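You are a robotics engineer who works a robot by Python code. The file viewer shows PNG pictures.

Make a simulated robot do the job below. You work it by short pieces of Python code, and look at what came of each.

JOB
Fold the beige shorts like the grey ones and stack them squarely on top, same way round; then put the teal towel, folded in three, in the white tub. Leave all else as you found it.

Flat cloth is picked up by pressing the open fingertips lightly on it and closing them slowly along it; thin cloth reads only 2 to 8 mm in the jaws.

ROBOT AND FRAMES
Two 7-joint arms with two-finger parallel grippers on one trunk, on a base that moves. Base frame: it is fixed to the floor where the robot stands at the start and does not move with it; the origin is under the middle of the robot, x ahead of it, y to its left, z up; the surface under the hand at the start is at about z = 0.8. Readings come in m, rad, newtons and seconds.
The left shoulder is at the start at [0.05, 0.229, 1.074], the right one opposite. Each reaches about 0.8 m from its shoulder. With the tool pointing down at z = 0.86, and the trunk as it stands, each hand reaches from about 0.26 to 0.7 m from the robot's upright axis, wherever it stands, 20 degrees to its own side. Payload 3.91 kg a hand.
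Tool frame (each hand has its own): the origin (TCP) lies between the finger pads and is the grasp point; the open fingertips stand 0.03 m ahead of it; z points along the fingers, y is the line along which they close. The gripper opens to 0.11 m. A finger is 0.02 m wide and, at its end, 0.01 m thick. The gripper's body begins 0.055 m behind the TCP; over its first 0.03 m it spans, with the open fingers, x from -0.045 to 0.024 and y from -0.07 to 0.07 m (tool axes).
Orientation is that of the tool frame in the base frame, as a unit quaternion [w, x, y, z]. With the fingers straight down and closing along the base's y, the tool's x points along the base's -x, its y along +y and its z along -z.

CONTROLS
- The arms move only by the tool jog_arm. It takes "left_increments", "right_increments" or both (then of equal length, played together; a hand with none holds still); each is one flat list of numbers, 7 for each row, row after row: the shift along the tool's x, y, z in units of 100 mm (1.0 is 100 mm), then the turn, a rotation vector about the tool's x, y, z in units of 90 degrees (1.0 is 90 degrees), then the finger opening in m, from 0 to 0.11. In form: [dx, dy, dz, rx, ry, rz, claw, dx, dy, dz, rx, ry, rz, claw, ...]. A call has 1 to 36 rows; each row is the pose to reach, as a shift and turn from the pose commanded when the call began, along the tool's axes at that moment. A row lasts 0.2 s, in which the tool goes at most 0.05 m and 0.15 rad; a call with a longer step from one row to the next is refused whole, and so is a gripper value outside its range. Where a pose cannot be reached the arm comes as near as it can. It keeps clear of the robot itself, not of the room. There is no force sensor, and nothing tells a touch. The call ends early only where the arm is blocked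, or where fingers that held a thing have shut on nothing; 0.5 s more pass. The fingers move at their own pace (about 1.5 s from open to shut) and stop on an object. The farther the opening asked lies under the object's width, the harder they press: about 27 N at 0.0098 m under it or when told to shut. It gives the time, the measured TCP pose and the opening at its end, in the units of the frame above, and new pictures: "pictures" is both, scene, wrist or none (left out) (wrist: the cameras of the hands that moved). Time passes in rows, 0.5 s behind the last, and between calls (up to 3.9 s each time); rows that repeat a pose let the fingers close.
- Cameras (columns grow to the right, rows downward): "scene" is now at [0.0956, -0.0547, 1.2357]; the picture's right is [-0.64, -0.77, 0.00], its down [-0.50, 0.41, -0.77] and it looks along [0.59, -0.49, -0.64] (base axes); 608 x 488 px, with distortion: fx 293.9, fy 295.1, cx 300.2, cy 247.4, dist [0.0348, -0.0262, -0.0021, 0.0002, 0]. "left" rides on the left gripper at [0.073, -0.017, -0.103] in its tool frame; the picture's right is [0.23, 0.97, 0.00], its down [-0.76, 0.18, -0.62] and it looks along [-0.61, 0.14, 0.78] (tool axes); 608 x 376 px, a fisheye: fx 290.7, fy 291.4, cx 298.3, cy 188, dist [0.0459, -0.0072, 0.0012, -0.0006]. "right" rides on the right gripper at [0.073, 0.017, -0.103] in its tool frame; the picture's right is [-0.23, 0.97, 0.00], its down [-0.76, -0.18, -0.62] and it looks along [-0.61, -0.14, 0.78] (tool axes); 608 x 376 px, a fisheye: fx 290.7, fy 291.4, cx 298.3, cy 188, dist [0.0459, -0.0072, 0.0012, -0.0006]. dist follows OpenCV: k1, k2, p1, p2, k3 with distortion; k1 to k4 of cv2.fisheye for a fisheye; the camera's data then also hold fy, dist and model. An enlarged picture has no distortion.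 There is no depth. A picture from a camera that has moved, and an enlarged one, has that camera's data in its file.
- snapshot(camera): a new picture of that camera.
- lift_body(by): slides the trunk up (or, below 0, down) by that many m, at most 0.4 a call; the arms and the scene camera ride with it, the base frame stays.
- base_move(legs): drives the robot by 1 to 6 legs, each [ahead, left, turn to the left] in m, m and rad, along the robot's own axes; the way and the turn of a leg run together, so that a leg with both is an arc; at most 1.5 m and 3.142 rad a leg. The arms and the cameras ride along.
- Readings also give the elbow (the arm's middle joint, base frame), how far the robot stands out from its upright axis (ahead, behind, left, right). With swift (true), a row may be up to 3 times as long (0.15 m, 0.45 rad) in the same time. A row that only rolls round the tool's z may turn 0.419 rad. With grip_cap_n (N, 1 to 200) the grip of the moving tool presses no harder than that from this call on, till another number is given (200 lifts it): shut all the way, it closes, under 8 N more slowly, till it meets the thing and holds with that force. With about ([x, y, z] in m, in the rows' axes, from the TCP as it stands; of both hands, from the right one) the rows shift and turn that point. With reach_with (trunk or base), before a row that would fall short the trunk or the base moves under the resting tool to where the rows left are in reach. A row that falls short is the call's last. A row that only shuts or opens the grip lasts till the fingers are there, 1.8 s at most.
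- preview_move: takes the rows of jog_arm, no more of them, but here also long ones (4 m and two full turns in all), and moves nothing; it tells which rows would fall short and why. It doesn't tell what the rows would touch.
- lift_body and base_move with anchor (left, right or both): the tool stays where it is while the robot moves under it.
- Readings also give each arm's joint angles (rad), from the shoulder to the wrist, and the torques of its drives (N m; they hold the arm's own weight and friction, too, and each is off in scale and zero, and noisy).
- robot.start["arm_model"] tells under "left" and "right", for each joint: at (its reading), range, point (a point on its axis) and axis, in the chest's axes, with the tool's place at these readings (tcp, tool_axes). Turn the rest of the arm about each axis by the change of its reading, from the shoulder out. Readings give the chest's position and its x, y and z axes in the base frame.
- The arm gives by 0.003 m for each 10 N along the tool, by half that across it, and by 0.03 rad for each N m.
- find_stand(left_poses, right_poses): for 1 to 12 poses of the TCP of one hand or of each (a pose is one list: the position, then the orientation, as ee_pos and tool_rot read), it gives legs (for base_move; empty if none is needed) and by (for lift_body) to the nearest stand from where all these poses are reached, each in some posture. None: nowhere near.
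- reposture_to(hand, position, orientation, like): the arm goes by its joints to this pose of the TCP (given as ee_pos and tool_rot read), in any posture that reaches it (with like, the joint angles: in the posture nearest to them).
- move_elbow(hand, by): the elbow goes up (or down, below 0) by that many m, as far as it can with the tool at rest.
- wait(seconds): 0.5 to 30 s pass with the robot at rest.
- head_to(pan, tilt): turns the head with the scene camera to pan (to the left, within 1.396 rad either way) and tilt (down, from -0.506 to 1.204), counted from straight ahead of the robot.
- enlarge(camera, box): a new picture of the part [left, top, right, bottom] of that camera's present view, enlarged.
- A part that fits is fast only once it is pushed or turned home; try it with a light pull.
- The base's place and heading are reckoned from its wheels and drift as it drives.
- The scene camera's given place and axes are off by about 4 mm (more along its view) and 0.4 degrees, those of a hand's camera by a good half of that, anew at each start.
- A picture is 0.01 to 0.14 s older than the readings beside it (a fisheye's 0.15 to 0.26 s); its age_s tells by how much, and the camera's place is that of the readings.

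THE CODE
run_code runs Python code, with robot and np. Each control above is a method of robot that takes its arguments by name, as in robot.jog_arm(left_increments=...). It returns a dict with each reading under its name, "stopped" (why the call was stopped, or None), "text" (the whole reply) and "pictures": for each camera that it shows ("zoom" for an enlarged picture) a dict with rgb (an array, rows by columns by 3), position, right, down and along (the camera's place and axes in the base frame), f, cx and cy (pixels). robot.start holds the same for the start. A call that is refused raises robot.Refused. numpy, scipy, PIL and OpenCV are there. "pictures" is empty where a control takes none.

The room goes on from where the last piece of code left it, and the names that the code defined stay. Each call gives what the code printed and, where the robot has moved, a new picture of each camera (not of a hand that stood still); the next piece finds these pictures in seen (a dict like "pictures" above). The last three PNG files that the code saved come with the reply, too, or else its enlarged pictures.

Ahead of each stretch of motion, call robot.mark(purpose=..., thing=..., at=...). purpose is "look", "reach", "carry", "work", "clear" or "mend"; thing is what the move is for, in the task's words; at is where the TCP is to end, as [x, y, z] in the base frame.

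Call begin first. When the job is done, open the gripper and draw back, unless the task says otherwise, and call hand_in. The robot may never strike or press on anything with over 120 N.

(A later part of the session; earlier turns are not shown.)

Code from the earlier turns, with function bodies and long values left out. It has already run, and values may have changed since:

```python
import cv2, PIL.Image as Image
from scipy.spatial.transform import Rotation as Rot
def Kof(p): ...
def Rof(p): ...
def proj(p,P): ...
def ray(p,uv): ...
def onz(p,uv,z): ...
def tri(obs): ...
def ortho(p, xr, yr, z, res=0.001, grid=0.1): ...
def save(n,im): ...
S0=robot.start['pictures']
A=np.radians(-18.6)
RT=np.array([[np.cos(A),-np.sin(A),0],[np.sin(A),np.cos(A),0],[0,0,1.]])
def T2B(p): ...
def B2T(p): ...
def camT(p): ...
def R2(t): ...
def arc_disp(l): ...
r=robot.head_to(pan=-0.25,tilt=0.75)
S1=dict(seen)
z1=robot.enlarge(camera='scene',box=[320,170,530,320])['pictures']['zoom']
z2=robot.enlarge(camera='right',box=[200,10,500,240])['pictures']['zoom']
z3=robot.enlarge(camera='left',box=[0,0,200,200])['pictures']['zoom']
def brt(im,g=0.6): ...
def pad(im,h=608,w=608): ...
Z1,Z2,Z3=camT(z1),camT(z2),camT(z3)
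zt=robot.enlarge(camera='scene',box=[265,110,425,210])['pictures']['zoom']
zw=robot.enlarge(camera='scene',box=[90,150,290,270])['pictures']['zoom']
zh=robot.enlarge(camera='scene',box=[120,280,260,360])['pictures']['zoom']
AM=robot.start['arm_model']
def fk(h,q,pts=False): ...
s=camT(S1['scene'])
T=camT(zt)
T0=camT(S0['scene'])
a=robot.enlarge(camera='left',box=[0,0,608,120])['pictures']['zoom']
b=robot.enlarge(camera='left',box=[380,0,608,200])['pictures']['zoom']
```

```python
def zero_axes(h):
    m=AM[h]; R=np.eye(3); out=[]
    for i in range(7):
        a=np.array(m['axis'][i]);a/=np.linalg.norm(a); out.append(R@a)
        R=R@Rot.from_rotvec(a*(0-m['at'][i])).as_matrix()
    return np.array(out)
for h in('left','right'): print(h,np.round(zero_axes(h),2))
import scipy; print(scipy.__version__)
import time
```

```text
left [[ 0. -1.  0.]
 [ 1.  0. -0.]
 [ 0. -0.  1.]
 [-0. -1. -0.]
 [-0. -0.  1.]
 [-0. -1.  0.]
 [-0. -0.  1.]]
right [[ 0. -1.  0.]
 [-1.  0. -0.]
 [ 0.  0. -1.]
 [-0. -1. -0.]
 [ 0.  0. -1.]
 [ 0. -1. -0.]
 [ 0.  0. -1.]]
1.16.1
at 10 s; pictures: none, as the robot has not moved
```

```python
RNG=np.array(AM['left']['range'])
def Rx(a): return Rot.from_rotvec([a,0,0]).as_matrix()
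def Ry(a): return Rot.from_rotvec([0,a,0]).as_matrix()
def Rz(a): return Rot.from_rotvec([0,0,a]).as_matrix()
D0=np.diag([-1.,1,-1])
q4s=np.linspace(0.14,2.513,400)
W4=np.array([np.array([.02,0,-.31])+Ry(-a)@np.array([-.02,0,-.30]) for a in q4s]); L4=np.linalg.norm(W4,axis=1)
PSI=np.linspace(-np.pi,np.pi,72,endpoint=False)
def ikall(h,x,R):
    """x,R in chest frame -> all solutions q (n,7), elbow (n,3), wrist, margin"""
    sg=1 if h=='left' else -1
    S=np.array([0.05,0.229*sg,0]); W=x-0.19*R[:,2]; d=W-S; L=np.linalg.norm(d)
    if L>L4[0] or L<L4[-1]: return None
    q4=np.interp(-L,-L4,q4s); w=np.array([.02,0,-.31])+Ry(-q4)@np.array([-.02,0,-.30])
    n=d/L; w/=np.linalg.norm(w); c=np.cross(w,n); R0=Rot.from_rotvec(c/np.linalg.norm(c)*np.arccos(np.clip(w@n,-1,1))).as_matrix()
    Rs=Rot.from_rotvec(PSI[:,None]*n).as_matrix()@R0
    e=Rot.from_matrix(Rs).as_euler('YXZ')
    Rw=np.transpose(Rs@Ry(-q4),(0,2,1))@R@D0
    f=Rot.from_matrix(Rw).as_euler('ZYZ')
    E=S+Rs@np.array([.02,0,-.31])
    wr=lambda a:(a+np.pi)%(2*np.pi)-np.pi
    Q=[];EE=[]
    for e1 in (e,np.c_[wr(e[:,0]+np.pi),wr(np.pi-e[:,1]),wr(e[:,2]+np.pi)]):
        for f1 in (f,np.c_[wr(f[:,0]+np.pi),-f[:,1],wr(f[:,2]+np.pi)]):
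            Q.append(np.c_[-e1[:,0],sg*e1[:,1],sg*e1[:,2],np.full(len(e),q4),sg*f1[:,0],-f1[:,1],sg*f1[:,2]]);EE.append(E)
    Q=np.vstack(Q);EE=np.vstack(EE)
    mg=np.minimum(Q-RNG[:,0],RNG[:,1]-Q).min(1); ok=mg>0
    if not ok.any(): return None
    return dict(q=Q[ok],E=EE[ok],W=W,S=S,mg=mg[ok],L=L,x=x,R=R)
import warnings; warnings.filterwarnings('ignore')
for h in('left','right'):
    x,R=fk(h,AM[h]['at']); so=ikall(h,x,R); i=np.argmin(np.linalg.norm(so['q']-AM[h]['at'],axis=1)); print(so['q'][i],len(so['q']))
def toolR(yaw=0,pitch=0,roll=0):
    # yaw about vertical (0: closing along v); pitch>0: fingers point toward yawed +u; roll>0: fingers point to yawed +v (left)
    return Rz(np.radians(yaw))@Rx(np.radians(roll))@Ry(-np.radians(pitch))@D0
def armballs(so):
    n=len(so['q']); t=np.linspace(0,1,6)[None,:,None]
    up=so['S']+(so['E'][:,None]-so['S'])*t; fo=so['E'][:,None]+(so['W']-so['E'][:,None])*t
    loc=np.array([[0,0,-0.15],[0,0,-0.11],[-0.01,0.04,-0.08],[-0.01,-0.04,-0.08],[0.075,0,-0.11],[0,0,-0.01]])
    hb=so['x']+loc@so['R'].T
    P=np.concatenate([up,fo,np.broadcast_to(hb,(n,6,3))],1)
    rad=np.array([.06,.055,.05,.05,.05,.055,.055,.05,.045,.045,.04,.045,.04,.04,.04,.04,.03,.03])
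    return P,rad
def bodyclear(P,rad):
    q=np.abs(P[:,2:]-np.array([0,0,-0.1]))-np.array([0.10,0.13,0.4])
    d=np.linalg.norm(np.maximum(q,0),axis=2)-0.02-rad[2:]
    return d.min(1)
def toChest(st,x,R):
    Rr=Rz(np.radians(st[2])); return Rr.T@(np.asarray(x)-np.array([st[0],st[1],st[3]])),Rr.T@R
def pairscore(st,PL,PR,full=False):
    out=[]
    for h,(x,R) in(('left',PL),('right',PR)):
        so=ikall(h,*toChest(st,x,R))
        if so is None or so['L']>0.595: return None
        P,rad=armballs(so); bc=bodyclear(P,rad); tz=(P[:,:12,2]-rad[:12]).min(1)+st[3]
        ok=(so['mg']>0.12)&(bc>0.01)&(tz>0.87)
        if not ok.any(): return None
        out.append((so,P[ok],rad,so['q'][ok]))
    a,b=out[0][1][::2],out[1][1][::2]
    d=np.linalg.norm(a[:,None,:,None]-b[None,:,None,:],axis=4)-out[0][2][:,None]-out[1][2][None,:]
    d=d.min((2,3))
    if full:
        i,j=np.unravel_index(d.argmax(),d.shape); return d.max(),out[0][3][::2][i],out[1][3][::2][j],out[0][0]['L'],out[1][0]['L']
    return d.max()
def tip2tcp(p,R): return np.asarray(p,float)-0.03*R[:,2]
def pose(p,yaw=0,pitch=0,roll=0): R=toolR(yaw,pitch,roll); return tip2tcp(p,R),R
import itertools
t0=time.time()
res={}
for assign in('Lfar','Rfar'):
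  for ph,(pf,pn,roll) in dict(start=((0.965,-0.465,0.80),(0.55,-0.345,0.80),0),end=((0.965,-0.79,0.83),(0.55,-0.91,0.83),25)).items():
    L=[]
    for hd in range(-60,61,15):
      for vr in np.arange(-1.2,-0.1,0.05):
        for ur in (0.2,0.23):
          if ur>0.21 and abs(hd)>16: continue
          best=None
          for zc in(1.07,1.2):
            for tf in(30,45):
              for tn in(-15,0,20,40):
                F=pose(pf,0,tf,roll);N=pose(pn,0,tn,roll)
                sc=pairscore((ur,vr,hd,zc),*((F,N) if assign=='Lfar' else (N,F)))
                if sc is not None and (best is None or sc>best[0]): best=(round(sc,3),ur,round(vr,2),hd,zc,tf,tn)
          if best and best[0]>0.02: L.append(best)
    res[assign,ph]=L; print(assign,ph,len(L),time.time()-t0)
    for hd in range(-60,61,15):
        l=[b for b in L if b[3]==hd]
        if l: print('  hd',hd,'v range',min(b[2] for b in l),max(b[2] for b in l),'best',[float(x) for x in max(l)])
```

```text
[ 1.8019  0.1178 -1.3585  1.4757 -1.359   1.8251 -1.7308] 41
[-0.2501  2.0398  0.3773  1.7136  2.03   -1.5918  0.2943] 71
Lfar start 12 1.231736421585083
  hd -60 v range -0.25 -0.15 best [0.199, 0.2, -0.2, -60.0, 1.2, 45.0, 40.0]
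  hd -45 v range -0.3 -0.2 best [0.18, 0.2, -0.25, -45.0, 1.2, 45.0, 40.0]
  hd -30 v range -0.35 -0.3 best [0.149, 0.2, -0.35, -30.0, 1.2, 45.0, 40.0]
  hd -15 v range -0.4 -0.35 best [0.063, 0.23, -0.35, -15.0, 1.07, 45.0, 20.0]
  hd 0 v range -0.45 -0.45 best [0.037, 0.23, -0.45, 0.0, 1.07, 45.0, 40.0]
Lfar end 47 4.179335117340088
  hd -60 v range -0.85 -0.5 best [0.265, 0.2, -0.55, -60.0, 1.07, 30.0, 40.0]
  hd -45 v range -0.9 -0.6 best [0.265, 0.2, -0.7, -45.0, 1.2, 30.0, 40.0]
  hd -30 v range -1.0 -0.7 best [0.248, 0.2, -0.85, -30.0, 1.2, 30.0, 40.0]
  hd -15 v range -1.05 -0.75 best [0.23, 0.23, -0.9, -15.0, 1.2, 30.0, 40.0]
  hd 0 v range -1.15 -0.85 best [0.176, 0.23, -0.95, 0.0, 1.2, 45.0, 40.0]
Rfar start 47 8.034414291381836
  hd 0 v range -0.45 -0.2 best [0.2, 0.23, -0.35, 0.0, 1.2, 45.0, 40.0]
  hd 15 v range -0.6 -0.3 best [0.263, 0.23, -0.45, 15.0, 1.2, 30.0, 40.0]
  hd 30 v range -0.65 -0.35 best [0.273, 0.2, -0.5, 30.0, 1.2, 30.0, 40.0]
  hd 45 v range -0.75 -0.4 best [0.273, 0.2, -0.55, 45.0, 1.2, 30.0, 40.0]
  hd 60 v range -0.8 -0.45 best [0.273, 0.2, -0.6, 60.0, 1.2, 30.0, 40.0]
Rfar end 9 9.312036275863647
  hd 15 v range -0.95 -0.95 best [0.063, 0.2, -0.95, 15.0, 1.07, 45.0, 40.0]
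  hd 30 v range -1.05 -1.0 best [0.118, 0.2, -1.05, 30.0, 1.07, 45.0, 40.0]
  hd 45 v range -1.1 -1.05 best [0.175, 0.2, -1.05, 45.0, 1.2, 30.0, 40.0]
  hd 60 v range -1.2 -1.1 best [0.201, 0.2, -1.15, 60.0, 1.2, 30.0, 40.0]
at 10 s; pictures: none, as the robot has not moved
```

```python
def quatB(RTab):
    q=Rot.from_matrix(RT@RTab).as_quat(); return [float(q[3]),float(q[0]),float(q[1]),float(q[2])]
def poseB(P): return [float(v) for v in T2B(P[0])]+quatB(P[1])
def standT(r):
    x,y,h=r['robot x, y, heading']; p=B2T([x,y,0]); return np.array([p[0],p[1],np.degrees(h-A),r['chest position'][2]])
def after_legs(r,legs):
    st=standT(r); p=st[:2].copy(); h=np.radians(st[2])
    for l in legs: p=p+R2(h)@arc_disp(l); h+=l[2]
    return np.r_[p,np.degrees(h)]
for u in(0.8,0.85,0.9,0.95,1.0,1.05,1.1):
    try:
        f=robot.find_stand(left_poses=[poseB(pose((u,-0.6,0.83)))])
        print(u,f.get('legs'),f.get('by'),after_legs(r,f['legs']) if f.get('legs') is not None else f['text'])
    except Exception as ex: print(u,ex)
print(f)
f=robot.find_stand(left_poses=[poseB(pose((0.965,-0.465,0.81),0,30))],right_poses=[poseB(pose((0.55,-0.345,0.81),0,30))]);print(f['text'], after_legs(r,f['legs']) if f.get('legs') is not None else '')
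```

```text
0.8 [[0.15, -0.075, 0.0]] 0.0 [ 0.259  -0.8283  0.3226]
0.85 [[0.15, 0.0, 0.0], [0.0, 0.0, -0.262]] 0.0 [  0.2586  -0.7533 -14.6888]
0.9 [[0.075, 0.075, 0.0], [0.0, 0.0, -1.047]] 0.0 [  0.1832  -0.6787 -59.666 ]
0.95 [[0.15, 0.15, 0.0], [0.0, 0.0, -1.571]] -0.2 [  0.2578  -0.6033 -89.689 ]
1.0 [[0.15, 0.15, 0.0], [0.0, 0.0, -1.571]] -0.2 [  0.2578  -0.6033 -89.689 ]
1.05 None None legs: None
by: None
1.1 None None legs: None
by: None
{'stopped': None, 'text': 'legs: None\nby: None', 'legs': None, 'by': None, 'pictures': {}}
legs: [[0.15, 0.225, 0.0]]
by: 0.0 [ 0.2573 -0.5283  0.3226]
at 10 s; pictures: scene
```

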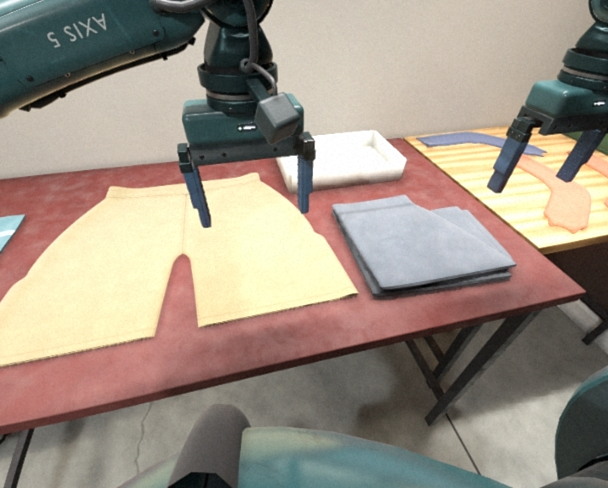

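```python
seen_st=set()
for u in(0.87,0.89,0.91,0.93,0.96):
  for v in(-0.75,-0.9,-1.05):
    f=robot.find_stand(left_poses=[poseB(pose((u,v,0.90)))])
    if f.get('legs') is not None: seen_st.add(tuple(np.round(np.r_[after_legs(r,f['legs']),f['by']],2)))
for x in sorted(seen_st): print(np.array(x))
t0=time.time()
for assign in('Lfar',):
  for ph,(pf,pn,roll) in dict(start=((0.965,-0.465,0.80),(0.55,-0.345,0.80),0),end=((0.965,-0.79,0.83),(0.55,-0.91,0.83),25)).items():
    print(assign,ph)
    for hd in (0,-15,-25,-35,-45):
      for tf in(20,30):
        L=[]
        for vr in np.arange(-1.2,-0.1,0.025):
          best=None
          for zc in(1.07,1.13,1.2):
              for tn in(-15,0,15,30):
                F=pose(pf,0,tf,roll);N=pose(pn,0,tn,roll)
                sc=pairscore((0.25,vr,hd,zc),*((F,N) if assign=='Lfar' else (N,F)))
                if sc is not None and (best is None or sc>best[0]): best=(round(sc,3),round(vr,3),zc,tn)
          if best and best[0]>0.03: L.append(best)
        if L: print('  hd',hd,'tf',tf,[tuple(float(x) for x in b) for b in (L[0],L[len(L)//2],L[-1])])
```

```text
[  0.18  -0.98 -59.67   0.  ]
[  0.18  -0.9  -59.67   0.  ]
[  0.18  -0.83 -59.67   0.  ]
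[  0.18  -0.75 -59.67   0.  ]
[  0.19  -1.05 -59.67   0.  ]
Lfar start
  hd -15 tf 30 [(0.078, -0.425, 1.2, 15.0), (0.06, -0.4, 1.13, 15.0), (0.05, -0.375, 1.07, 15.0)]
  hd -25 tf 20 [(0.074, -0.375, 1.13, 15.0), (0.077, -0.35, 1.13, 15.0), (0.077, -0.35, 1.13, 15.0)]
  hd -25 tf 30 [(0.11, -0.375, 1.2, 15.0), (0.094, -0.325, 1.13, 15.0), (0.115, -0.3, 1.07, 30.0)]
  hd -35 tf 20 [(0.126, -0.325, 1.2, 15.0), (0.132, -0.3, 1.13, 30.0), (0.124, -0.275, 1.07, 30.0)]
  hd -35 tf 30 [(0.132, -0.325, 1.2, 15.0), (0.17, -0.275, 1.2, 30.0), (0.145, -0.225, 1.07, 30.0)]
  hd -45 tf 20 [(0.139, -0.3, 1.2, 15.0), (0.183, -0.25, 1.2, 30.0), (0.155, -0.2, 1.07, 30.0)]
  hd -45 tf 30 [(0.14, -0.3, 1.2, 15.0), (0.193, -0.225, 1.2, 30.0), (0.164, -0.175, 1.07, 30.0)]
Lfar end
  hd 0 tf 20 [(0.071, -1.15, 1.07, -15.0), (0.089, -1.1, 1.07, -15.0), (0.097, -1.05, 1.07, -15.0)]
  hd 0 tf 30 [(0.09, -1.175, 1.07, -15.0), (0.167, -1.025, 1.2, 30.0), (0.139, -0.9, 1.07, 0.0)]
  hd -15 tf 20 [(0.114, -1.1, 1.13, 0.0), (0.205, -0.95, 1.2, 15.0), (0.191, -0.825, 1.07, 15.0)]
  hd -15 tf 30 [(0.124, -1.1, 1.13, 0.0), (0.233, -0.925, 1.2, 30.0), (0.182, -0.775, 1.07, 0.0)]
  hd -25 tf 20 [(0.169, -1.025, 1.2, 0.0), (0.246, -0.875, 1.2, 30.0), (0.222, -0.75, 1.07, 15.0)]
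  hd -25 tf 30 [(0.173, -1.025, 1.2, 0.0), (0.257, -0.85, 1.2, 30.0), (0.217, -0.7, 1.07, 15.0)]
  hd -35 tf 20 [(0.177, -0.975, 1.2, 0.0), (0.263, -0.825, 1.2, 30.0), (0.258, -0.675, 1.07, 30.0)]
  hd -35 tf 30 [(0.178, -0.975, 1.2, 0.0), (0.259, -0.8, 1.2, 30.0), (0.254, -0.65, 1.07, 30.0)]
  hd -45 tf 20 [(0.18, -0.925, 1.2, 0.0), (0.275, -0.775, 1.2, 30.0), (0.275, -0.625, 1.13, 30.0)]
  hd -45 tf 30 [(0.18, -0.925, 1.2, 0.0), (0.259, -0.75, 1.2, 30.0), (0.255, -0.575, 1.07, 30.0)]
at 10 s; pictures: scene
```

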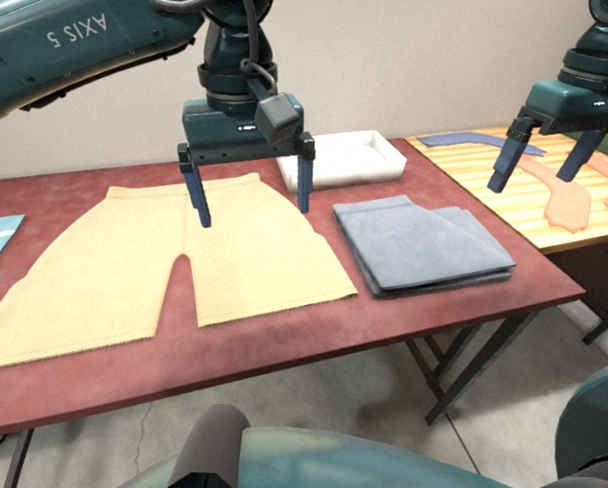

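```python
print('cabinet',onz(T0,[(198,403),(0,465)],0.0))
def ev(st,F,N,nm=''):
    o=pairscore(st,F,N,True)
    print(nm,st,'none' if o is None else 'clear %.3f L %.3f %.3f'%(o[0],o[3],o[4]), '' if o is None else (np.round(o[1],1),np.round(o[2],1)))
c=-0.637
for (u0,v0,hd,zc) in[(0.21,-0.26,-45,1.074),(0.21,-0.26,-45,1.15),(0.215,-0.30,-40,1.12),(0.21,-0.23,-50,1.12)]:
    print('----')
    ev((u0,v0,hd,zc),pose((0.965,-0.473,0.80),0,30),pose((0.55,-0.352,0.80),0,20),'grip')
    ev((u0,v0,hd,zc),pose((0.965,c+0.10,0.80+0.10),0,35,-15),pose((0.55,c+0.18,0.80+0.195),0,20,-10),'A1')
    ev((u0,v0-0.18,hd,zc),pose((0.965,c-0.08,0.80+0.10),0,35,-15),pose((0.55,c-0.06,0.80+0.255),0,15,0),'A2a')
    ev((u0,v0-0.18,hd,zc),pose((0.965,c-0.08,0.80+0.10),0,35,-15),pose((0.55,c-0.167,0.80+0.2),0,10,15),'A2b')
    for st in[(u0,-0.70,hd,zc),(0.22,-0.8,-30,zc)]:
        ev(st,pose((0.965,c-0.08,0.80+0.10),0,35,-15),pose((0.55,c-0.167,0.80+0.2),0,10,15),'B2')
        ev(st,pose((0.965,c-0.14,0.83),0,25,30),pose((0.55,c-0.26,0.83),0,10,45),'end')
```

```text
cabinet [[0.7263 0.1797 0.    ]
 [0.7482 0.861  0.    ]]
----
grip (0.21, -0.26, -45, 1.074) clear 0.105 L 0.568 0.411 (array([ 1.5,  0.6, -1.9,  0.9,  1.2, -1.1,  1.3]), array([ 1.9, -0.3, -2. ,  1.8,  1.4, -0.9,  1.4]))
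A1 (0.21, -0.26, -45, 1.074) clear 0.134 L 0.560 0.412 (array([ 1.5,  0.6, -1.4,  1. ,  1. , -1.2,  1.3]), array([ 2.6, -0.1, -2.1,  1.8,  2.2, -0.9,  0.7]))
A2a (0.21, -0.44, -45, 1.074) clear 0.204 L 0.560 0.457 (array([ 1.4,  0.5, -1.2,  1. ,  0.8, -1.3,  1.3]), array([ 2.7, -0. , -2.3,  1.6,  2.7, -1. ,  0.2]))
A2b (0.21, -0.44, -45, 1.074) clear 0.240 L 0.560 0.501 (array([ 1.2,  0.4, -0.7,  1. ,  0.4, -1.4,  1.1]), array([ 2.3,  0.2, -2.3,  1.3,  2.7, -1.2, -0.1]))
B2 (0.21, -0.7, -45, 1.074) clear 0.161 L 0.442 0.451 (array([ 0.5,  1. , -0.1,  1.7,  0.7, -1.5,  0.9]), array([ 2.5, -0.1, -2. ,  1.6,  2.7, -0.9,  0.5]))
end (0.21, -0.7, -45, 1.074) clear 0.245 L 0.560 0.464 (array([ 1.6,  0.6, -2. ,  1. ,  1.2, -1.5,  1. ]), array([ 1.7,  0.2, -2.1,  1.6,  2.7, -0.8, -0.1]))
B2 (0.22, -0.8, -30, 1.074) clear 0.137 L 0.463 0.420 (array([ 0.8,  0.8, -0.3,  1.6,  0.7, -1.5,  0.8]), array([ 2.5, -0.1, -1.9,  1.8,  2.6, -0.8,  0.9]))
end (0.22, -0.8, -30, 1.074) clear 0.233 L 0.558 0.375 (array([ 1.7,  0.5, -2.1,  1. ,  1.3, -1.4,  1. ]), array([ 1.9,  0.3, -2.2,  2. ,  2.7, -0.3,  0.2]))
----
grip (0.21, -0.26, -45, 1.15) clear 0.122 L 0.584 0.430 (array([ 1.5,  0.4, -2.2,  0.7,  1.5, -0.9,  1.3]), array([ 1.5, -0.3, -2. ,  1.7,  1.1, -1. ,  1.4]))
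A1 (0.21, -0.26, -45, 1.15) clear 0.132 L 0.565 0.396 (array([ 1.5,  0.5, -1.7,  0.9, -2.1,  1. , -1.7]), array([ 2.4, -0.1, -2.1,  1.9,  1.9, -0.8,  1. ]))
A2a (0.21, -0.44, -45, 1.15) clear 0.194 L 0.565 0.430 (array([ 1.3,  0.5, -1.2,  0.9,  0.8, -1.1,  1.3]), array([ 2.6, -0.1, -2.3,  1.7,  2.7, -0.8,  0.2]))
A2b (0.21, -0.44, -45, 1.15) clear 0.240 L 0.565 0.486 (array([ 1.1,  0.4, -0.8,  0.9,  0.5, -1.2,  1.2]), array([ 2.2,  0.2, -2.4,  1.4,  2.7, -1. , -0.2]))
B2 (0.21, -0.7, -45, 1.15) clear 0.160 L 0.449 0.434 (array([ 0.4,  0.9, -0. ,  1.6,  0.6, -1.4,  0.9]), array([ 2.3, -0.2, -2. ,  1.7,  2.5, -0.7,  0.6]))
end (0.21, -0.7, -45, 1.15) clear 0.244 L 0.574 0.484 (array([ 1.5,  0.6, -2.1,  0.8,  1.3, -1.4,  1.1]), array([ 1.6,  0.2, -2.1,  1.4,  2.6, -0.7, -0.2]))
B2 (0.22, -0.8, -30, 1.15) clear 0.134 L 0.469 0.402 (array([ 0.8,  1. , -0.7,  1.5,  0.9, -1.1,  0.9]), array([ 2.4, -0.2, -2. ,  1.8,  2.3, -0.7,  1.1]))
end (0.22, -0.8, -30, 1.15) clear 0.233 L 0.573 0.400 (array([ 1.5,  0.4, -2.2,  0.8, -1.8,  1.3, -2.1]), array([ 1.7,  0.3, -2.3,  1.8,  2.6, -0.2,  0.1]))
----
grip (0.215, -0.3, -40, 1.12) clear 0.103 L 0.569 0.416 (array([ 1.6,  0.5, -2.1,  0.9, -1.8,  0.9, -1.8]), array([ 1.6, -0.3, -2. ,  1.8,  1.1, -1.1,  1.5]))
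A1 (0.215, -0.3, -40, 1.12) clear 0.122 L 0.553 0.387 (array([ 1.5,  0.5, -1.6,  1. ,  1. , -1.1,  1.4]), array([ 2.5, -0.1, -2. ,  1.9,  2. , -0.9,  1.1]))
A2a (0.215, -0.48, -40, 1.12) clear 0.199 L 0.553 0.414 (array([ 1.3,  0.5, -1.1,  1. , -2.4,  1.2, -1.9]), array([ 2.7, -0. , -2.3,  1.8,  2.7, -0.8,  0.3]))
A2b (0.215, -0.48, -40, 1.12) clear 0.240 L 0.553 0.450 (array([ 1.2,  0.4, -0.8,  1. ,  0.5, -1.3,  1.2]), array([ 2.3,  0.3, -2.4,  1.6,  2.6, -0.9,  0. ]))
B2 (0.215, -0.7, -40, 1.12) clear 0.176 L 0.455 0.418 (array([ 0.6,  0.8, -0.2,  1.6,  0.6, -1.4,  0.9]), array([ 2.5, -0.1, -2.1,  1.8,  2.7, -0.7,  0.5]))
end (0.215, -0.7, -40, 1.12) clear 0.238 L 0.582 0.451 (array([ 1.5,  0.4, -2. ,  0.8, -1.9,  1.4, -2.1]), array([ 1.7,  0.3, -2.2,  1.6,  2.7, -0.6, -0.1]))
B2 (0.22, -0.8, -30, 1.12) clear 0.132 L 0.465 0.408 (array([ 0.8,  1. , -0.5,  1.5,  0.9, -1.2,  0.9]), array([ 2.4, -0.1, -2. ,  1.8,  2.4, -0.7,  1. ]))
end (0.22, -0.8, -30, 1.12) clear 0.234 L 0.566 0.389 (array([ 1.6,  0.4, -2.2,  0.9,  1.3, -1.3,  1. ]), array([ 1.8,  0.3, -2.3,  1.9,  2.6, -0.3,  0.1]))
----
grip (0.21, -0.23, -50, 1.12) clear 0.125 L 0.576 0.428 (array([ 1.5,  0.6, -2. ,  0.8,  1.3, -1. ,  1.3]), array([ 1.6, -0.2, -1.9,  1.7,  1.2, -1.1,  1.2]))
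A1 (0.21, -0.23, -50, 1.12) clear 0.141 L 0.562 0.416 (array([ 1.5,  0.6, -1.6,  0.9,  1. , -1.1,  1.4]), array([ 2.5, -0.1, -2.1,  1.8,  2.1, -0.8,  0.7]))
A2a (0.21, -0.41000000000000003, -50, 1.12) clear 0.202 L 0.562 0.462 (array([ 1.3,  0.6, -1.2,  0.9,  0.7, -1.2,  1.3]), array([ 2.5, -0. , -2.3,  1.6,  2.6, -0.9,  0.1]))
A2b (0.21, -0.41000000000000003, -50, 1.12) clear 0.240 L 0.562 0.525 (array([ 1.1,  0.4, -0.6,  0.9,  0.3, -1.3,  1.1]), array([ 2.2,  0.1, -2.3,  1.2,  2.7, -1.1, -0.2]))
B2 (0.21, -0.7, -50, 1.12) clear 0.137 L 0.431 0.455 (array([ 0.2,  0.9,  0.2,  1.7,  0.6, -1.5,  0.8]), array([ 2.3, -0.2, -1.9,  1.6,  2.5, -0.9,  0.6]))
end (0.21, -0.7, -50, 1.12) clear 0.252 L 0.549 0.494 (array([ 1.6,  0.8, -2.1,  1. ,  1.2, -1.4,  1.1]), array([ 1.6,  0.1, -2.1,  1.4,  2.7, -0.8, -0.2]))
B2 (0.22, -0.8, -30, 1.12) clear 0.132 L 0.465 0.408 (array([ 0.8,  1. , -0.5,  1.5,  0.9, -1.2,  0.9]), array([ 2.4, -0.1, -2. ,  1.8,  2.4, -0.7,  1. ]))
end (0.22, -0.8, -30, 1.12) clear 0.234 L 0.566 0.389 (array([ 1.6,  0.4, -2.2,  0.9,  1.3, -1.3,  1. ]), array([ 1.8,  0.3, -2.3,  1.9,  2.6, -0.3,  0.1]))
at 10 s; pictures: none, as the robot has not moved
```

```python
def leg_to(r,u,v,hd):
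    st=standT(r); th=np.radians(hd-st[2]); d=R2(-np.radians(st[2]))@(np.array([u,v])-st[:2])
    l=R2(-th/2)@d/np.sinc(th/2/np.pi); return [float(l[0]),float(l[1]),float(th)]
def measT(r,h):
    q=r[h+'_tool_rot']; R=Rot.from_quat([q[1],q[2],q[3],q[0]]).as_matrix()
    return B2T(r[h+'_ee_pos']),RT.T@R
def tipT(r,h): x,R=measT(r,h); return x+0.03*R[:,2]
def angles(R):
    e=Rot.from_matrix(R@D0).as_euler('ZXY',degrees=True); return np.array([e[0],-e[2],e[1]])
def show(r):
    print('t',r['clock'],'stopped',r['stopped'],'stand',standT(r))
    for h in('left','right'):
        print(h,'tip',tipT(r,h),'ypr',np.round(angles(measT(r,h)[1]),1),'w',r[h+'_gripper_width'],'q',np.round(r[h+'_joint angles'],2),'tau',r[h+'_joint torques'],'elb',np.round(B2T(r[h+'_elbow']),2))
l=leg_to(r,0.205,-0.26,-45);print(l)
robot.mark(purpose="reach",thing="beige shorts, left side seam",at=list(T2B([0.95,-0.473,0.83])))
r=robot.base_move(legs=[l]); show(r)
r=robot.head_to(pan=0.45,tilt=0.75)
```

```text
[-0.10128412105453523, 0.5068069157228681, -0.7910294042683935]
t 15.2 stopped None stand [  0.1999  -0.269  -44.0816   1.0741]
left tip [ 0.4776 -0.5838  1.0091] ypr [-44.1   0.2  -0. ] w 0.11 q [ 1.83  0.12 -1.39  1.48 -1.33  1.8  -1.74] tau [15.36, 1.48, 6.2, -1.91, -0.07, 0.02, -0.02] elb [ 0.63 -0.33  1.16]
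right tip [ 0.1883 -0.8545  1.0081] ypr [-43.9   0.3  -0.1] w 0.11 q [-0.25  2.05  0.37  1.71  2.04 -1.59  0.29] tau [7.22, 9.81, 5.18, -2.91, 0.01, -0.05, -0.01] elb [-0.07 -0.7   1.21]
at 17 s; pictures: scene, right, left
```

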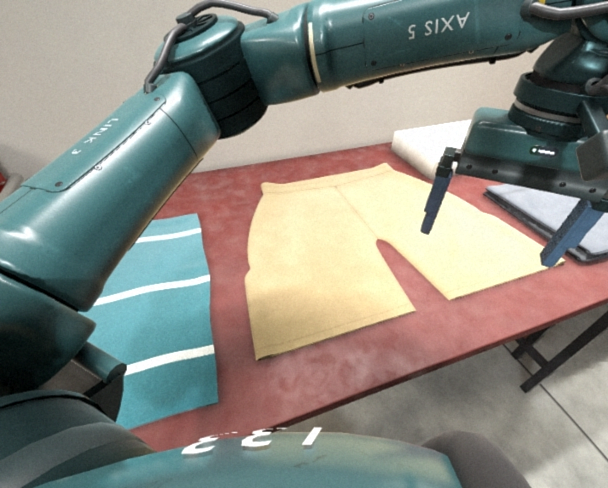

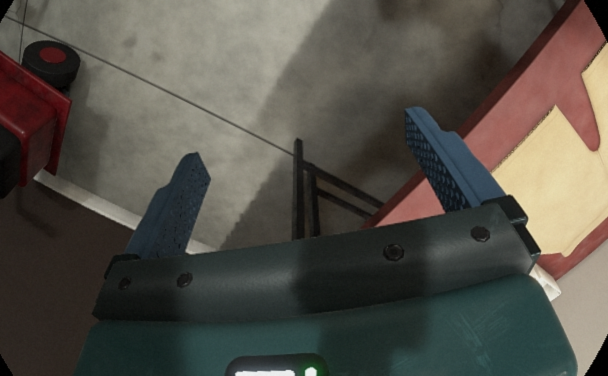

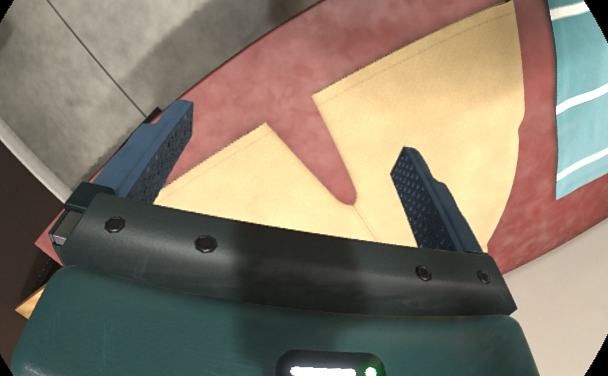

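```python
S2=dict(seen)
zs=camT(robot.enlarge(camera='scene',box=[220,150,440,370])['pictures']['zoom'])
zl=camT(robot.enlarge(camera='left',box=[300,0,600,270])['pictures']['zoom'])
save('o1.png',np.hstack([ortho(zs,(0.45,1.08),(-0.75,-0.25),0.805,0.001,0.05),ortho(zl,(0.45,1.08),(-0.75,-0.25),0.805,0.001,0.05)]))
from scipy.spatial.transform import Slerp
cmd={}
def sync(r,hands=('left','right')):
    for h in hands:
        x,R=measT(r,h); cmd[h]=[x,R,cmd[h][2] if h in cmd else 0.11]
sync(r)
def path(start,wps,n,ease=True):
    """wps: list of (tip position, R, opening); smooth path through tips; returns n rows of (tcp,R,w)"""
    from scipy.interpolate import PchipInterpolator, CubicSpline
    P=[start[0]+0.03*start[1][:,2]]+[np.asarray(w[0],float) for w in wps]; Rs=[start[1]]+[w[1] for w in wps]; W=[start[2]]+[w[2] for w in wps]
    d=[max(np.linalg.norm(P[i+1]-P[i]),0.3*Rot.from_matrix(Rs[i].T@Rs[i+1]).magnitude(),0.3*abs(W[i+1]-W[i]),1e-4) for i in range(len(wps))]
    s=np.r_[0,np.cumsum(d)];s/=s[-1]
    t=np.arange(1,n+1)/n
    if ease: t=0.5*t+0.5*(0.5-0.5*np.cos(np.pi*t))
    t=np.clip(t,0,1)
    p=PchipInterpolator(s,np.array(P))(t); R=Slerp(s,Rot.from_matrix(np.array(Rs)))(t).as_matrix(); w=np.interp(t,s,W)
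    return [(p[i]-0.03*R[i][:,2],R[i],float(w[i])) for i in range(n)]
def incs(h,rows,base=None):
    x0,R0,_=base or cmd[h]; o=[]
    for x,R,w in rows:
        o+=list(R0.T@(x-x0)/0.1)+list(Rot.from_matrix(R0.T@R).as_rotvec()/(np.pi/2))+[min(max(w,0),0.11)]
    return [float(v) for v in o]
def steps(h,rows):
    a=[cmd[h]]+list(rows); return max(np.linalg.norm(a[i+1][0]-a[i][0]) for i in range(len(rows))),max(Rot.from_matrix(a[i][1].T@a[i+1][1]).magnitude() for i in range(len(rows)))
def args(L,Rr):
    kw={}
    if L: kw['left_increments']=incs('left',L)
    if Rr: kw['right_increments']=incs('right',Rr)
    return kw
def prev(L=None,Rr=None):
    print('steps',L and np.round(steps('left',L),3),Rr and np.round(steps('right',Rr),3)); o=robot.preview_move(**args(L,Rr)); print(o['text']); return o
def go(L=None,Rr=None,**kw):
    global r
    r=robot.jog_arm(**args(L,Rr),**kw)
    if L: cmd['left']=list(L[-1])
    if Rr: cmd['right']=list(Rr[-1])
    show(r)
    for h in('left','right'): print(' err',h,measT(r,h)[0]-cmd[h][0])
    if r['stopped']: print(r['text'])
    return r
Lp=path(cmd['left'],[((0.78,-0.50,0.95),toolR(-15,20),0.07),((0.965,-0.473,0.85),toolR(0,30),0.05)],18)
Rp=path(cmd['right'],[((0.42,-0.60,0.95),toolR(-20,10),0.07),((0.55,-0.352,0.85),toolR(0,20),0.05)],18)
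prev(Lp,Rp)
```

```text
steps [0.036 0.073] [0.045 0.06 ]
right hand would fall short: row 11, 12, 13, 14, 15, 16, 17, 18 (row 11: joint 1, 2 at its end (1 is at the shoulder); short by 0.042 m and 0.052 rad; another posture of the arm reaches the last pose; with reach_with the robot looks for a place from which the rows are in reach)
at 17 s; pictures: scene, o1.png
```

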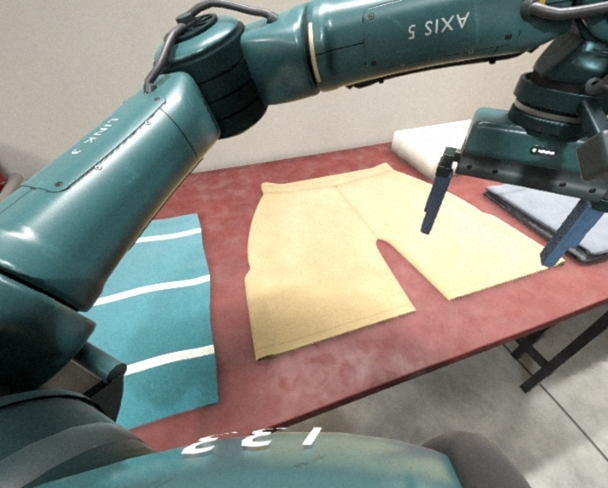

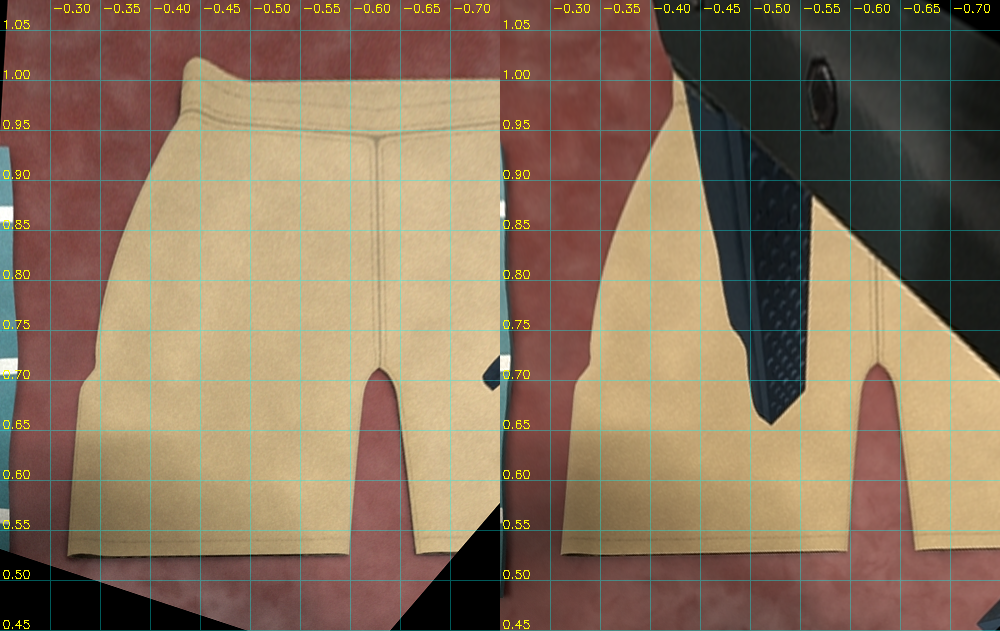

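```python
GF=np.array([0.975,-0.460,0.80]); GN=np.array([0.555,-0.346,0.80])
Lp=path(cmd['left'],[((0.78,-0.51,0.95),toolR(-15,20),0.07),(GF+[0,0,0.045],toolR(0,30),0.05)],17)
o=prev(Lp)
robot.mark(purpose="reach",thing="beige shorts, left waist corner",at=list(T2B(Lp[-1][0])))
go(Lp)
def ballsq(h,q):
    x,R,P=fk(h,q,True); so=dict(q=np.array([q]),E=P[3][None],S=P[1],W=P[5],x=x,R=R); return armballs(so)
def options(h,P,r,step=1):
    o='left' if h=='right' else 'right'
    so=ikall(h,*toChest(standT(r),*P)); B,rad=armballs(so); O,_=ballsq(o,r[o+'_joint angles'])
    d=(np.linalg.norm(B[:,:,None]-O[0][None,None],axis=3)-rad[:,None]-rad[None]).min((1,2)); bc=bodyclear(B,rad)
    for i in range(0,len(d),step): print(np.round(so['q'][i],2),'mg %.2f arm %.3f body %.3f'%(so['mg'][i],d[i],bc[i]),np.round(so['E'][i],2))
options('right',pose(GN+[0,0,0.06],0,20),r)
```

```text
steps [0.039 0.079] None
every row is in reach
t 20.7 stopped None stand [  0.1999  -0.2691 -44.0816   1.074 ]
left tip [ 0.9746 -0.4583  0.8438] ypr [ 0.1 30.   0.2] w 0.049 q [ 1.57  0.6  -1.73  0.9  -1.96  1.22 -1.96] tau [18.34, -0.07, 5.31, -0.8, -0.37, -0.18, -0.03] elb [ 0.7  -0.21  1.07]
right tip [ 0.1886 -0.8547  1.008 ] ypr [-43.9   0.3  -0.1] w 0.11 q [-0.25  2.05  0.37  1.71  2.04 -1.59  0.29] tau [7.58, 9.6, 5.28, -2.93, 0.0, -0.05, 0.01] elb [-0.07 -0.7   1.21]
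 err left [-0.0004  0.0016 -0.0012]
 err right [0.0001 0.     0.    ]
[ 2.28 -0.38 -2.02  1.75  1.85 -0.7   1.24] mg 0.02 arm 0.079 body -0.010 [ 0.27 -0.1   0.18]
[ 2.22 -0.35 -1.99  1.75  1.77 -0.77  1.26] mg 0.05 arm 0.079 body -0.005 [ 0.28 -0.11  0.17]
[ 2.15 -0.33 -1.95  1.75  1.71 -0.83  1.28] mg 0.08 arm 0.079 body 0.001 [ 0.29 -0.11  0.15]
[ 2.09 -0.3  -1.91  1.75  1.65 -0.9   1.29] mg 0.10 arm 0.079 body 0.006 [ 0.31 -0.12  0.14]
[ 2.02 -0.28 -1.88  1.75  1.59 -0.97  1.29] mg 0.12 arm 0.079 body 0.010 [ 0.32 -0.12  0.12]
[ 1.96 -0.26 -1.84  1.75  1.53 -1.04  1.29] mg 0.14 arm 0.079 body 0.014 [ 0.32 -0.13  0.11]
[ 1.89 -0.25 -1.8   1.75  1.48 -1.1   1.29] mg 0.16 arm 0.079 body 0.018 [ 0.33 -0.13  0.09]
[ 1.82 -0.23 -1.76  1.75  1.43 -1.17  1.28] mg 0.17 arm 0.079 body 0.021 [ 0.34 -0.14  0.07]
[ 1.76 -0.22 -1.71  1.75  1.38 -1.24  1.27] mg 0.18 arm 0.079 body 0.023 [ 0.34 -0.14  0.05]
[ 1.69 -0.21 -1.67  1.75  1.33 -1.31  1.25] mg 0.19 arm 0.079 body 0.025 [ 0.35 -0.14  0.03]
[ 1.62 -0.21 -1.63  1.75  1.28 -1.37  1.23] mg 0.19 arm 0.079 body 0.025 [ 0.35 -0.15  0.01]
[ 1.56 -0.21 -1.58  1.75  1.23 -1.44  1.21] mg 0.19 arm 0.079 body 0.026 [ 0.35 -0.15 -0.  ]
[ 1.49 -0.21 -1.54  1.75  1.18 -1.5   1.19] mg 0.19 arm 0.079 body 0.026 [ 0.35 -0.15 -0.02]
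[ 1.42 -0.21 -1.5   1.75  1.12 -1.56  1.16] mg 0.19 arm 0.079 body 0.025 [ 0.35 -0.14 -0.04]
[ 1.35 -0.22 -1.45  1.75  1.07 -1.62  1.13] mg 0.18 arm 0.079 body 0.023 [ 0.34 -0.14 -0.06]
[ 1.29 -0.23 -1.41  1.75  1.01 -1.68  1.09] mg 0.18 arm 0.079 body 0.021 [ 0.34 -0.14 -0.08]
[ 1.22 -0.24 -1.37  1.75  0.95 -1.74  1.06] mg 0.16 arm 0.079 body 0.018 [ 0.33 -0.14 -0.1 ]
[ 1.15 -0.25 -1.33  1.75  0.89 -1.79  1.01] mg 0.15 arm 0.079 body 0.014 [ 0.32 -0.13 -0.12]
[ 1.09 -0.27 -1.29  1.75  0.82 -1.84  0.97] mg 0.13 arm 0.079 body 0.010 [ 0.31 -0.13 -0.13]
[ 1.02 -0.29 -1.25  1.75  0.75 -1.89  0.92] mg 0.11 arm 0.079 body 0.006 [ 0.3  -0.12 -0.15]
[ 0.96 -0.31 -1.21  1.75  0.68 -1.93  0.86] mg 0.07 arm 0.079 body 0.001 [ 0.29 -0.12 -0.16]
[ 0.89 -0.33 -1.18  1.75  0.6  -1.98  0.8 ] mg 0.03 arm 0.079 body -0.004 [ 0.28 -0.11 -0.17]
[ 2.28 -0.38 -2.02  1.75 -1.3   0.7  -1.9 ] mg 0.02 arm 0.079 body -0.010 [ 0.27 -0.1   0.18]
[ 2.22 -0.35 -1.99  1.75 -1.37  0.77 -1.88] mg 0.05 arm 0.079 body -0.005 [ 0.28 -0.11  0.17]
[ 2.15 -0.33 -1.95  1.75 -1.43  0.83 -1.86] mg 0.08 arm 0.079 body 0.001 [ 0.29 -0.11  0.15]
[ 2.09 -0.3  -1.91  1.75 -1.5   0.9  -1.85] mg 0.10 arm 0.079 body 0.006 [ 0.31 -0.12  0.14]
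[ 2.02 -0.28 -1.88  1.75 -1.55  0.97 -1.85] mg 0.12 arm 0.079 body 0.010 [ 0.32 -0.12  0.12]
[ 1.96 -0.26 -1.84  1.75 -1.61  1.04 -1.85] mg 0.14 arm 0.079 body 0.014 [ 0.32 -0.13  0.11]
[ 1.89 -0.25 -1.8   1.75 -1.66  1.1  -1.85] mg 0.16 arm 0.079 body 0.018 [ 0.33 -0.13  0.09]
[ 1.82 -0.23 -1.76  1.75 -1.71  1.17 -1.86] mg 0.17 arm 0.079 body 0.021 [ 0.34 -0.14  0.07]
[ 1.76 -0.22 -1.71  1.75 -1.76  1.24 -1.87] mg 0.18 arm 0.079 body 0.023 [ 0.34 -0.14  0.05]
[ 1.69 -0.21 -1.67  1.75 -1.81  1.31 -1.89] mg 0.19 arm 0.079 body 0.025 [ 0.35 -0.14  0.03]
[ 1.62 -0.21 -1.63  1.75 -1.86  1.37 -1.91] mg 0.19 arm 0.079 body 0.025 [ 0.35 -0.15  0.01]
[ 1.56 -0.21 -1.58  1.75 -1.91  1.44 -1.93] mg 0.19 arm 0.079 body 0.026 [ 0.35 -0.15 -0.  ]
[ 1.49 -0.21 -1.54  1.75 -1.96  1.5  -1.95] mg 0.19 arm 0.079 body 0.026 [ 0.35 -0.15 -0.02]
[ 1.42 -0.21 -1.5   1.75 -2.02  1.56 -1.98] mg 0.19 arm 0.079 body 0.025 [ 0.35 -0.14 -0.04]
[ 1.35 -0.22 -1.45  1.75 -2.07  1.62 -2.01] mg 0.18 arm 0.079 body 0.023 [ 0.34 -0.14 -0.06]
[ 1.29 -0.23 -1.41  1.75 -2.13  1.68 -2.05] mg 0.18 arm 0.079 body 0.021 [ 0.34 -0.14 -0.08]
[ 1.22 -0.24 -1.37  1.75 -2.19  1.74 -2.09] mg 0.16 arm 0.079 body 0.018 [ 0.33 -0.14 -0.1 ]
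[ 1.15 -0.25 -1.33  1.75 -2.25  1.79 -2.13] mg 0.15 arm 0.079 body 0.014 [ 0.32 -0.13 -0.12]
[ 1.09 -0.27 -1.29  1.75 -2.32  1.84 -2.17] mg 0.13 arm 0.079 body 0.010 [ 0.31 -0.13 -0.13]
[ 1.02 -0.29 -1.25  1.75 -2.39  1.89 -2.22] mg 0.11 arm 0.079 body 0.006 [ 0.3  -0.12 -0.15]
[ 0.96 -0.31 -1.21  1.75 -2.46  1.93 -2.28] mg 0.07 arm 0.079 body 0.001 [ 0.29 -0.12 -0.16]
[ 0.89 -0.33 -1.18  1.75 -2.54  1.98 -2.34] mg 0.03 arm 0.079 body -0.004 [ 0.28 -0.11 -0.17]
at 21 s; pictures: scene, left
```

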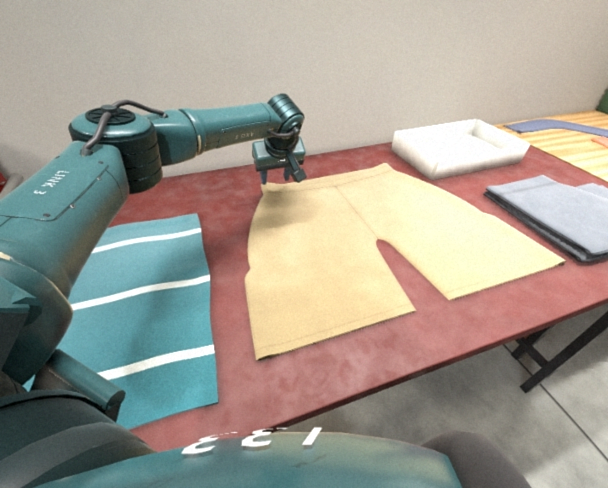

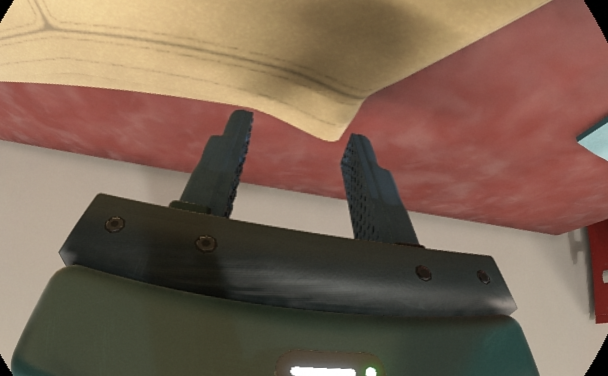

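```python
qt=np.array([1.72,-0.21,-1.68,1.75,1.35,-1.28,1.26]); q0=np.array(r['right_joint angles']); st=standT(r)
def c2t(st,x): return Rz(np.radians(st[2]))@x+np.array([st[0],st[1],st[3]])
for t in np.linspace(0,1,8):
    x,R,P=fk('right',q0+(qt-q0)*t,True); print(np.round(c2t(st,x+0.03*R[:,2]),3),np.round(c2t(st,P[3]),2))
P=pose(GN+[0,0,0.075],0,20); pb=poseB(P)
robot.mark(purpose="reach",thing="beige shorts, left hem corner",at=pb[:3])
try:
    r=robot.reposture_to(hand='right',position=pb[:3],orientation=pb[3:],like=[float(v) for v in qt]); show(r); sync(r,['right'])
except robot.Refused as ex: print('refused',ex)
```

```text
[ 0.184 -0.856  1.008] [-0.07 -0.7   1.21]
[ 0.155 -0.867  0.938] [-0.12 -0.7   1.12]
[ 0.211 -0.841  0.863] [-0.11 -0.71  1.03]
[ 0.329 -0.778  0.829] [-0.04 -0.73  0.96]
[ 0.454 -0.674  0.844] [ 0.07 -0.75  0.93]
[ 0.537 -0.544  0.879] [ 0.19 -0.74  0.97]
[ 0.564 -0.421  0.891] [ 0.29 -0.69  1.04]
[ 0.557 -0.348  0.864] [ 0.35 -0.61  1.12]
t 25.4 stopped None stand [  0.1999  -0.2691 -44.0816   1.0749]
left tip [ 0.9745 -0.4582  0.8443] ypr [ 0.1 30.   0.2] w 0.049 q [ 1.57  0.6  -1.73  0.9  -1.96  1.21 -1.96] tau [18.6, 0.36, 5.14, -0.64, -0.44, -0.18, -0.03] elb [ 0.7  -0.21  1.07]
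right tip [ 0.5551 -0.346   0.8752] ypr [ 0.1 19.8 -0.2] w 0.11 q [ 1.71 -0.2  -1.64  1.76  1.36 -1.34  1.24] tau [10.46, 1.32, 6.01, -1.08, -0.24, -0.01, -0.07] elb [ 0.35 -0.61  1.11]
at 25 s; pictures: scene, right
```

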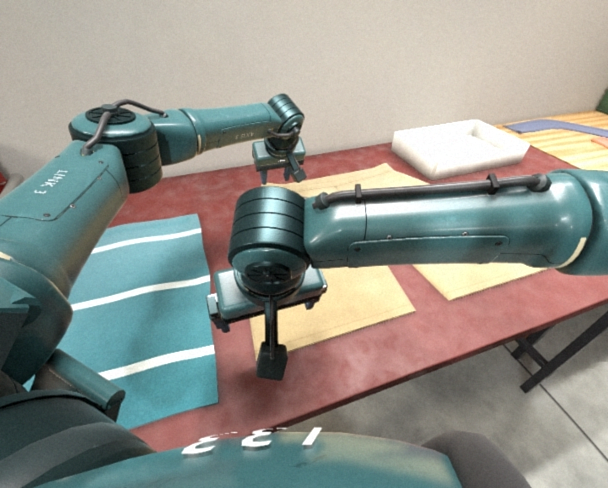

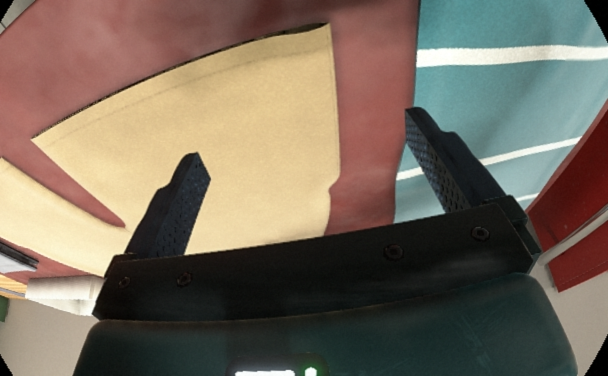

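```python
def snap(c): return camT(robot.snapshot(camera=c)['pictures'][c])
def zoom(c,box): return camT(robot.enlarge(camera=c,box=box)['pictures']['zoom'])
cl=snap('left'); cr=camT(seen['right'])
print('hem corner',tri([(cr,(330,23)),(camT(S2['left']),(513,1))]),tri([(cr,(330,23)),(camT(S2['scene']),(256,358))]))
print('inner hem',tri([(cr,(31,139)),(camT(S2['left']),(312,95))]))
print('crotch',tri([(cr,(124,226)),(camT(S2['left']),(355,204))]))
print('waist corner',tri([(cl,(331,141)),(camT(S2['scene']),(263,183))]))
print('waist notch',tri([(cl,(365,97)),(camT(S2['scene']),(262,195))]))
print('waist seam',tri([(cl,(48,26)),(camT(S2['scene']),(336,187))]))
save('o1.png',np.hstack([ortho(cl,(0.88,1.08),(-0.6,-0.35),0.806,0.0004,0.025),ortho(cr,(0.48,0.68),(-0.5,-0.25),0.806,0.0004,0.025)[:500]]))
```

```text
hem corner (array([ 0.526 , -0.3155,  0.8121]), [0.0002972322958878137, 0.00029723229588791137]) (array([ 0.5131, -0.3176,  0.8347]), [0.0008342352221261443, 0.0008342352221262264])
inner hem (array([ 0.5301, -0.5945,  0.8101]), [0.0025841721077872496, 0.0025841721077872817])
crotch (array([ 0.7121, -0.6214,  0.8124]), [0.0012790688833559359, 0.0012790688833558888])
waist corner (array([ 0.9913, -0.4366,  0.8257]), [0.0032011074318254945, 0.0032011074318255305])
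waist notch (array([ 0.9662, -0.4253,  0.8063]), [0.003507356992809332, 0.0035073569928093604])
waist seam (array([ 0.96  , -0.6379,  0.7918]), [0.001946331005229819, 0.0019463310052298978])
Traceback (most recent call last):
  File "code20", line 11, in <module>
    save('o1.png',np.hstack([ortho(cl,(0.88,1.08),(-0.6,-0.35),0.806,0.0004,0.025),ortho(cr,(0.48,0.68),(-0.5,-0.25),0.806,0.0004,0.025)[:500]]))
                  ~~~~~~~~~^^^^^^^^^^^^^^^^^^^^^^^^^^^^^^^^^^^^^^^^^^^^^^^^^^^^^^^^^^^^^^^^^^^^^^^^^^^^^^^^^^^^^^^^^^^^^^^^^^^^^^^^^^^^^^^^^^^^^
ValueError: all the input array dimensions except for the concatenation axis must match exactly, but along dimension 0, the array at index 0 has size 501 and the array at index 1 has size 500
at 25 s; pictures: none, as the robot has not moved
```

```python
GF=np.array([0.972,-0.461,0.80]); GN=np.array([0.555,-0.348,0.80])
Lp=path(cmd['left'],[(GF+[0,0,0.012],toolR(0,30),0.05)],6)
Rp=path(cmd['right'],[(GN+[0,0,0.03],toolR(0,20),0.05),(GN+[0,0,0.011],toolR(0,20),0.05)],6)
robot.mark(purpose="reach",thing="beige shorts, left waist and hem corners",at=list(T2B(Lp[-1][0])))
go(Lp,Rp)
```

```text
t 27.1 stopped None stand [  0.1999  -0.2691 -44.0816   1.0749]
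left tip [ 0.9714 -0.4599  0.8118] ypr [ 0.  30.2  0.1] w 0.049 q [ 1.52  0.59 -1.74  0.88 -1.98  1.16 -1.93] tau [18.28, 1.14, 4.87, -0.71, -0.33, -0.05, -0.06] elb [ 0.7  -0.21  1.06]
right tip [ 0.5551 -0.3477  0.8111] ypr [ 0.  19.9  0.1] w 0.0505 q [ 1.6  -0.21 -1.77  1.75  1.22 -1.25  1.28] tau [10.68, 0.08, 5.99, -0.41, -0.39, 0.11, 0.02] elb [ 0.35 -0.61  1.08]
 err left [-0.0006  0.001  -0.0003]
 err right [0.0001 0.0002 0.0001]
at 27 s; pictures: scene, right, left
```

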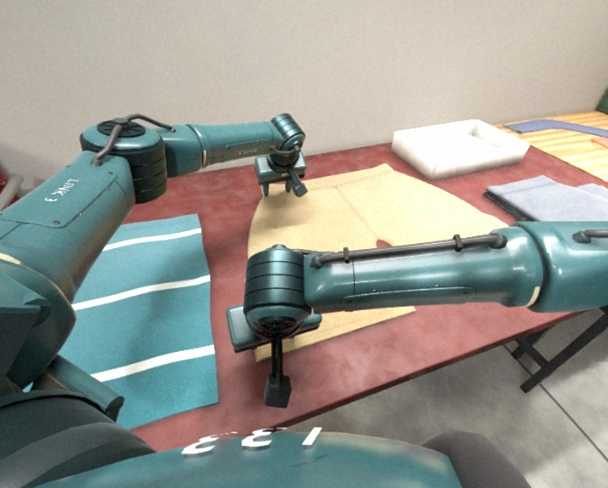

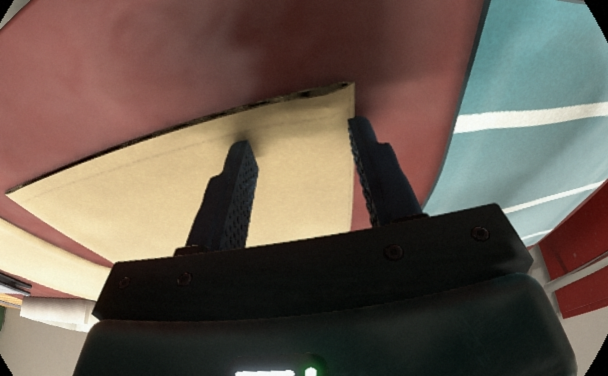

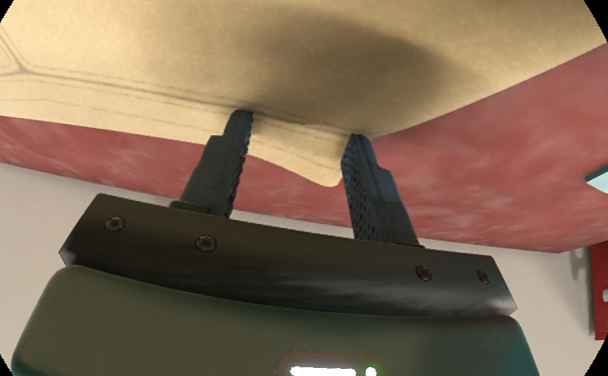

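```python
a=zoom('left',[210,60,410,210]); b=zoom('right',[210,50,410,200])
def mark(p,pts,col=(255,0,0)):
    im=p['rgb'].copy()
    for uv in proj(p,pts): cv2.circle(im,(int(round(uv[0])),int(round(uv[1]))),3,col,-1)
    return im
def tippts(r,h):
    x,R=measT(r,h); w=r[h+'_gripper_width']/2
    return [x+R@np.array([a,s*(w+b),0.03]) for a in(-.01,.01) for b in(0,.01) for s in(-1,1)]
save('o1.png',brt(np.hstack([pad(mark(a,tippts(r,'left'))),pad(mark(b,tippts(r,'right')))]),0.7))
```

```text
at 27 s; pictures: o1.png
```

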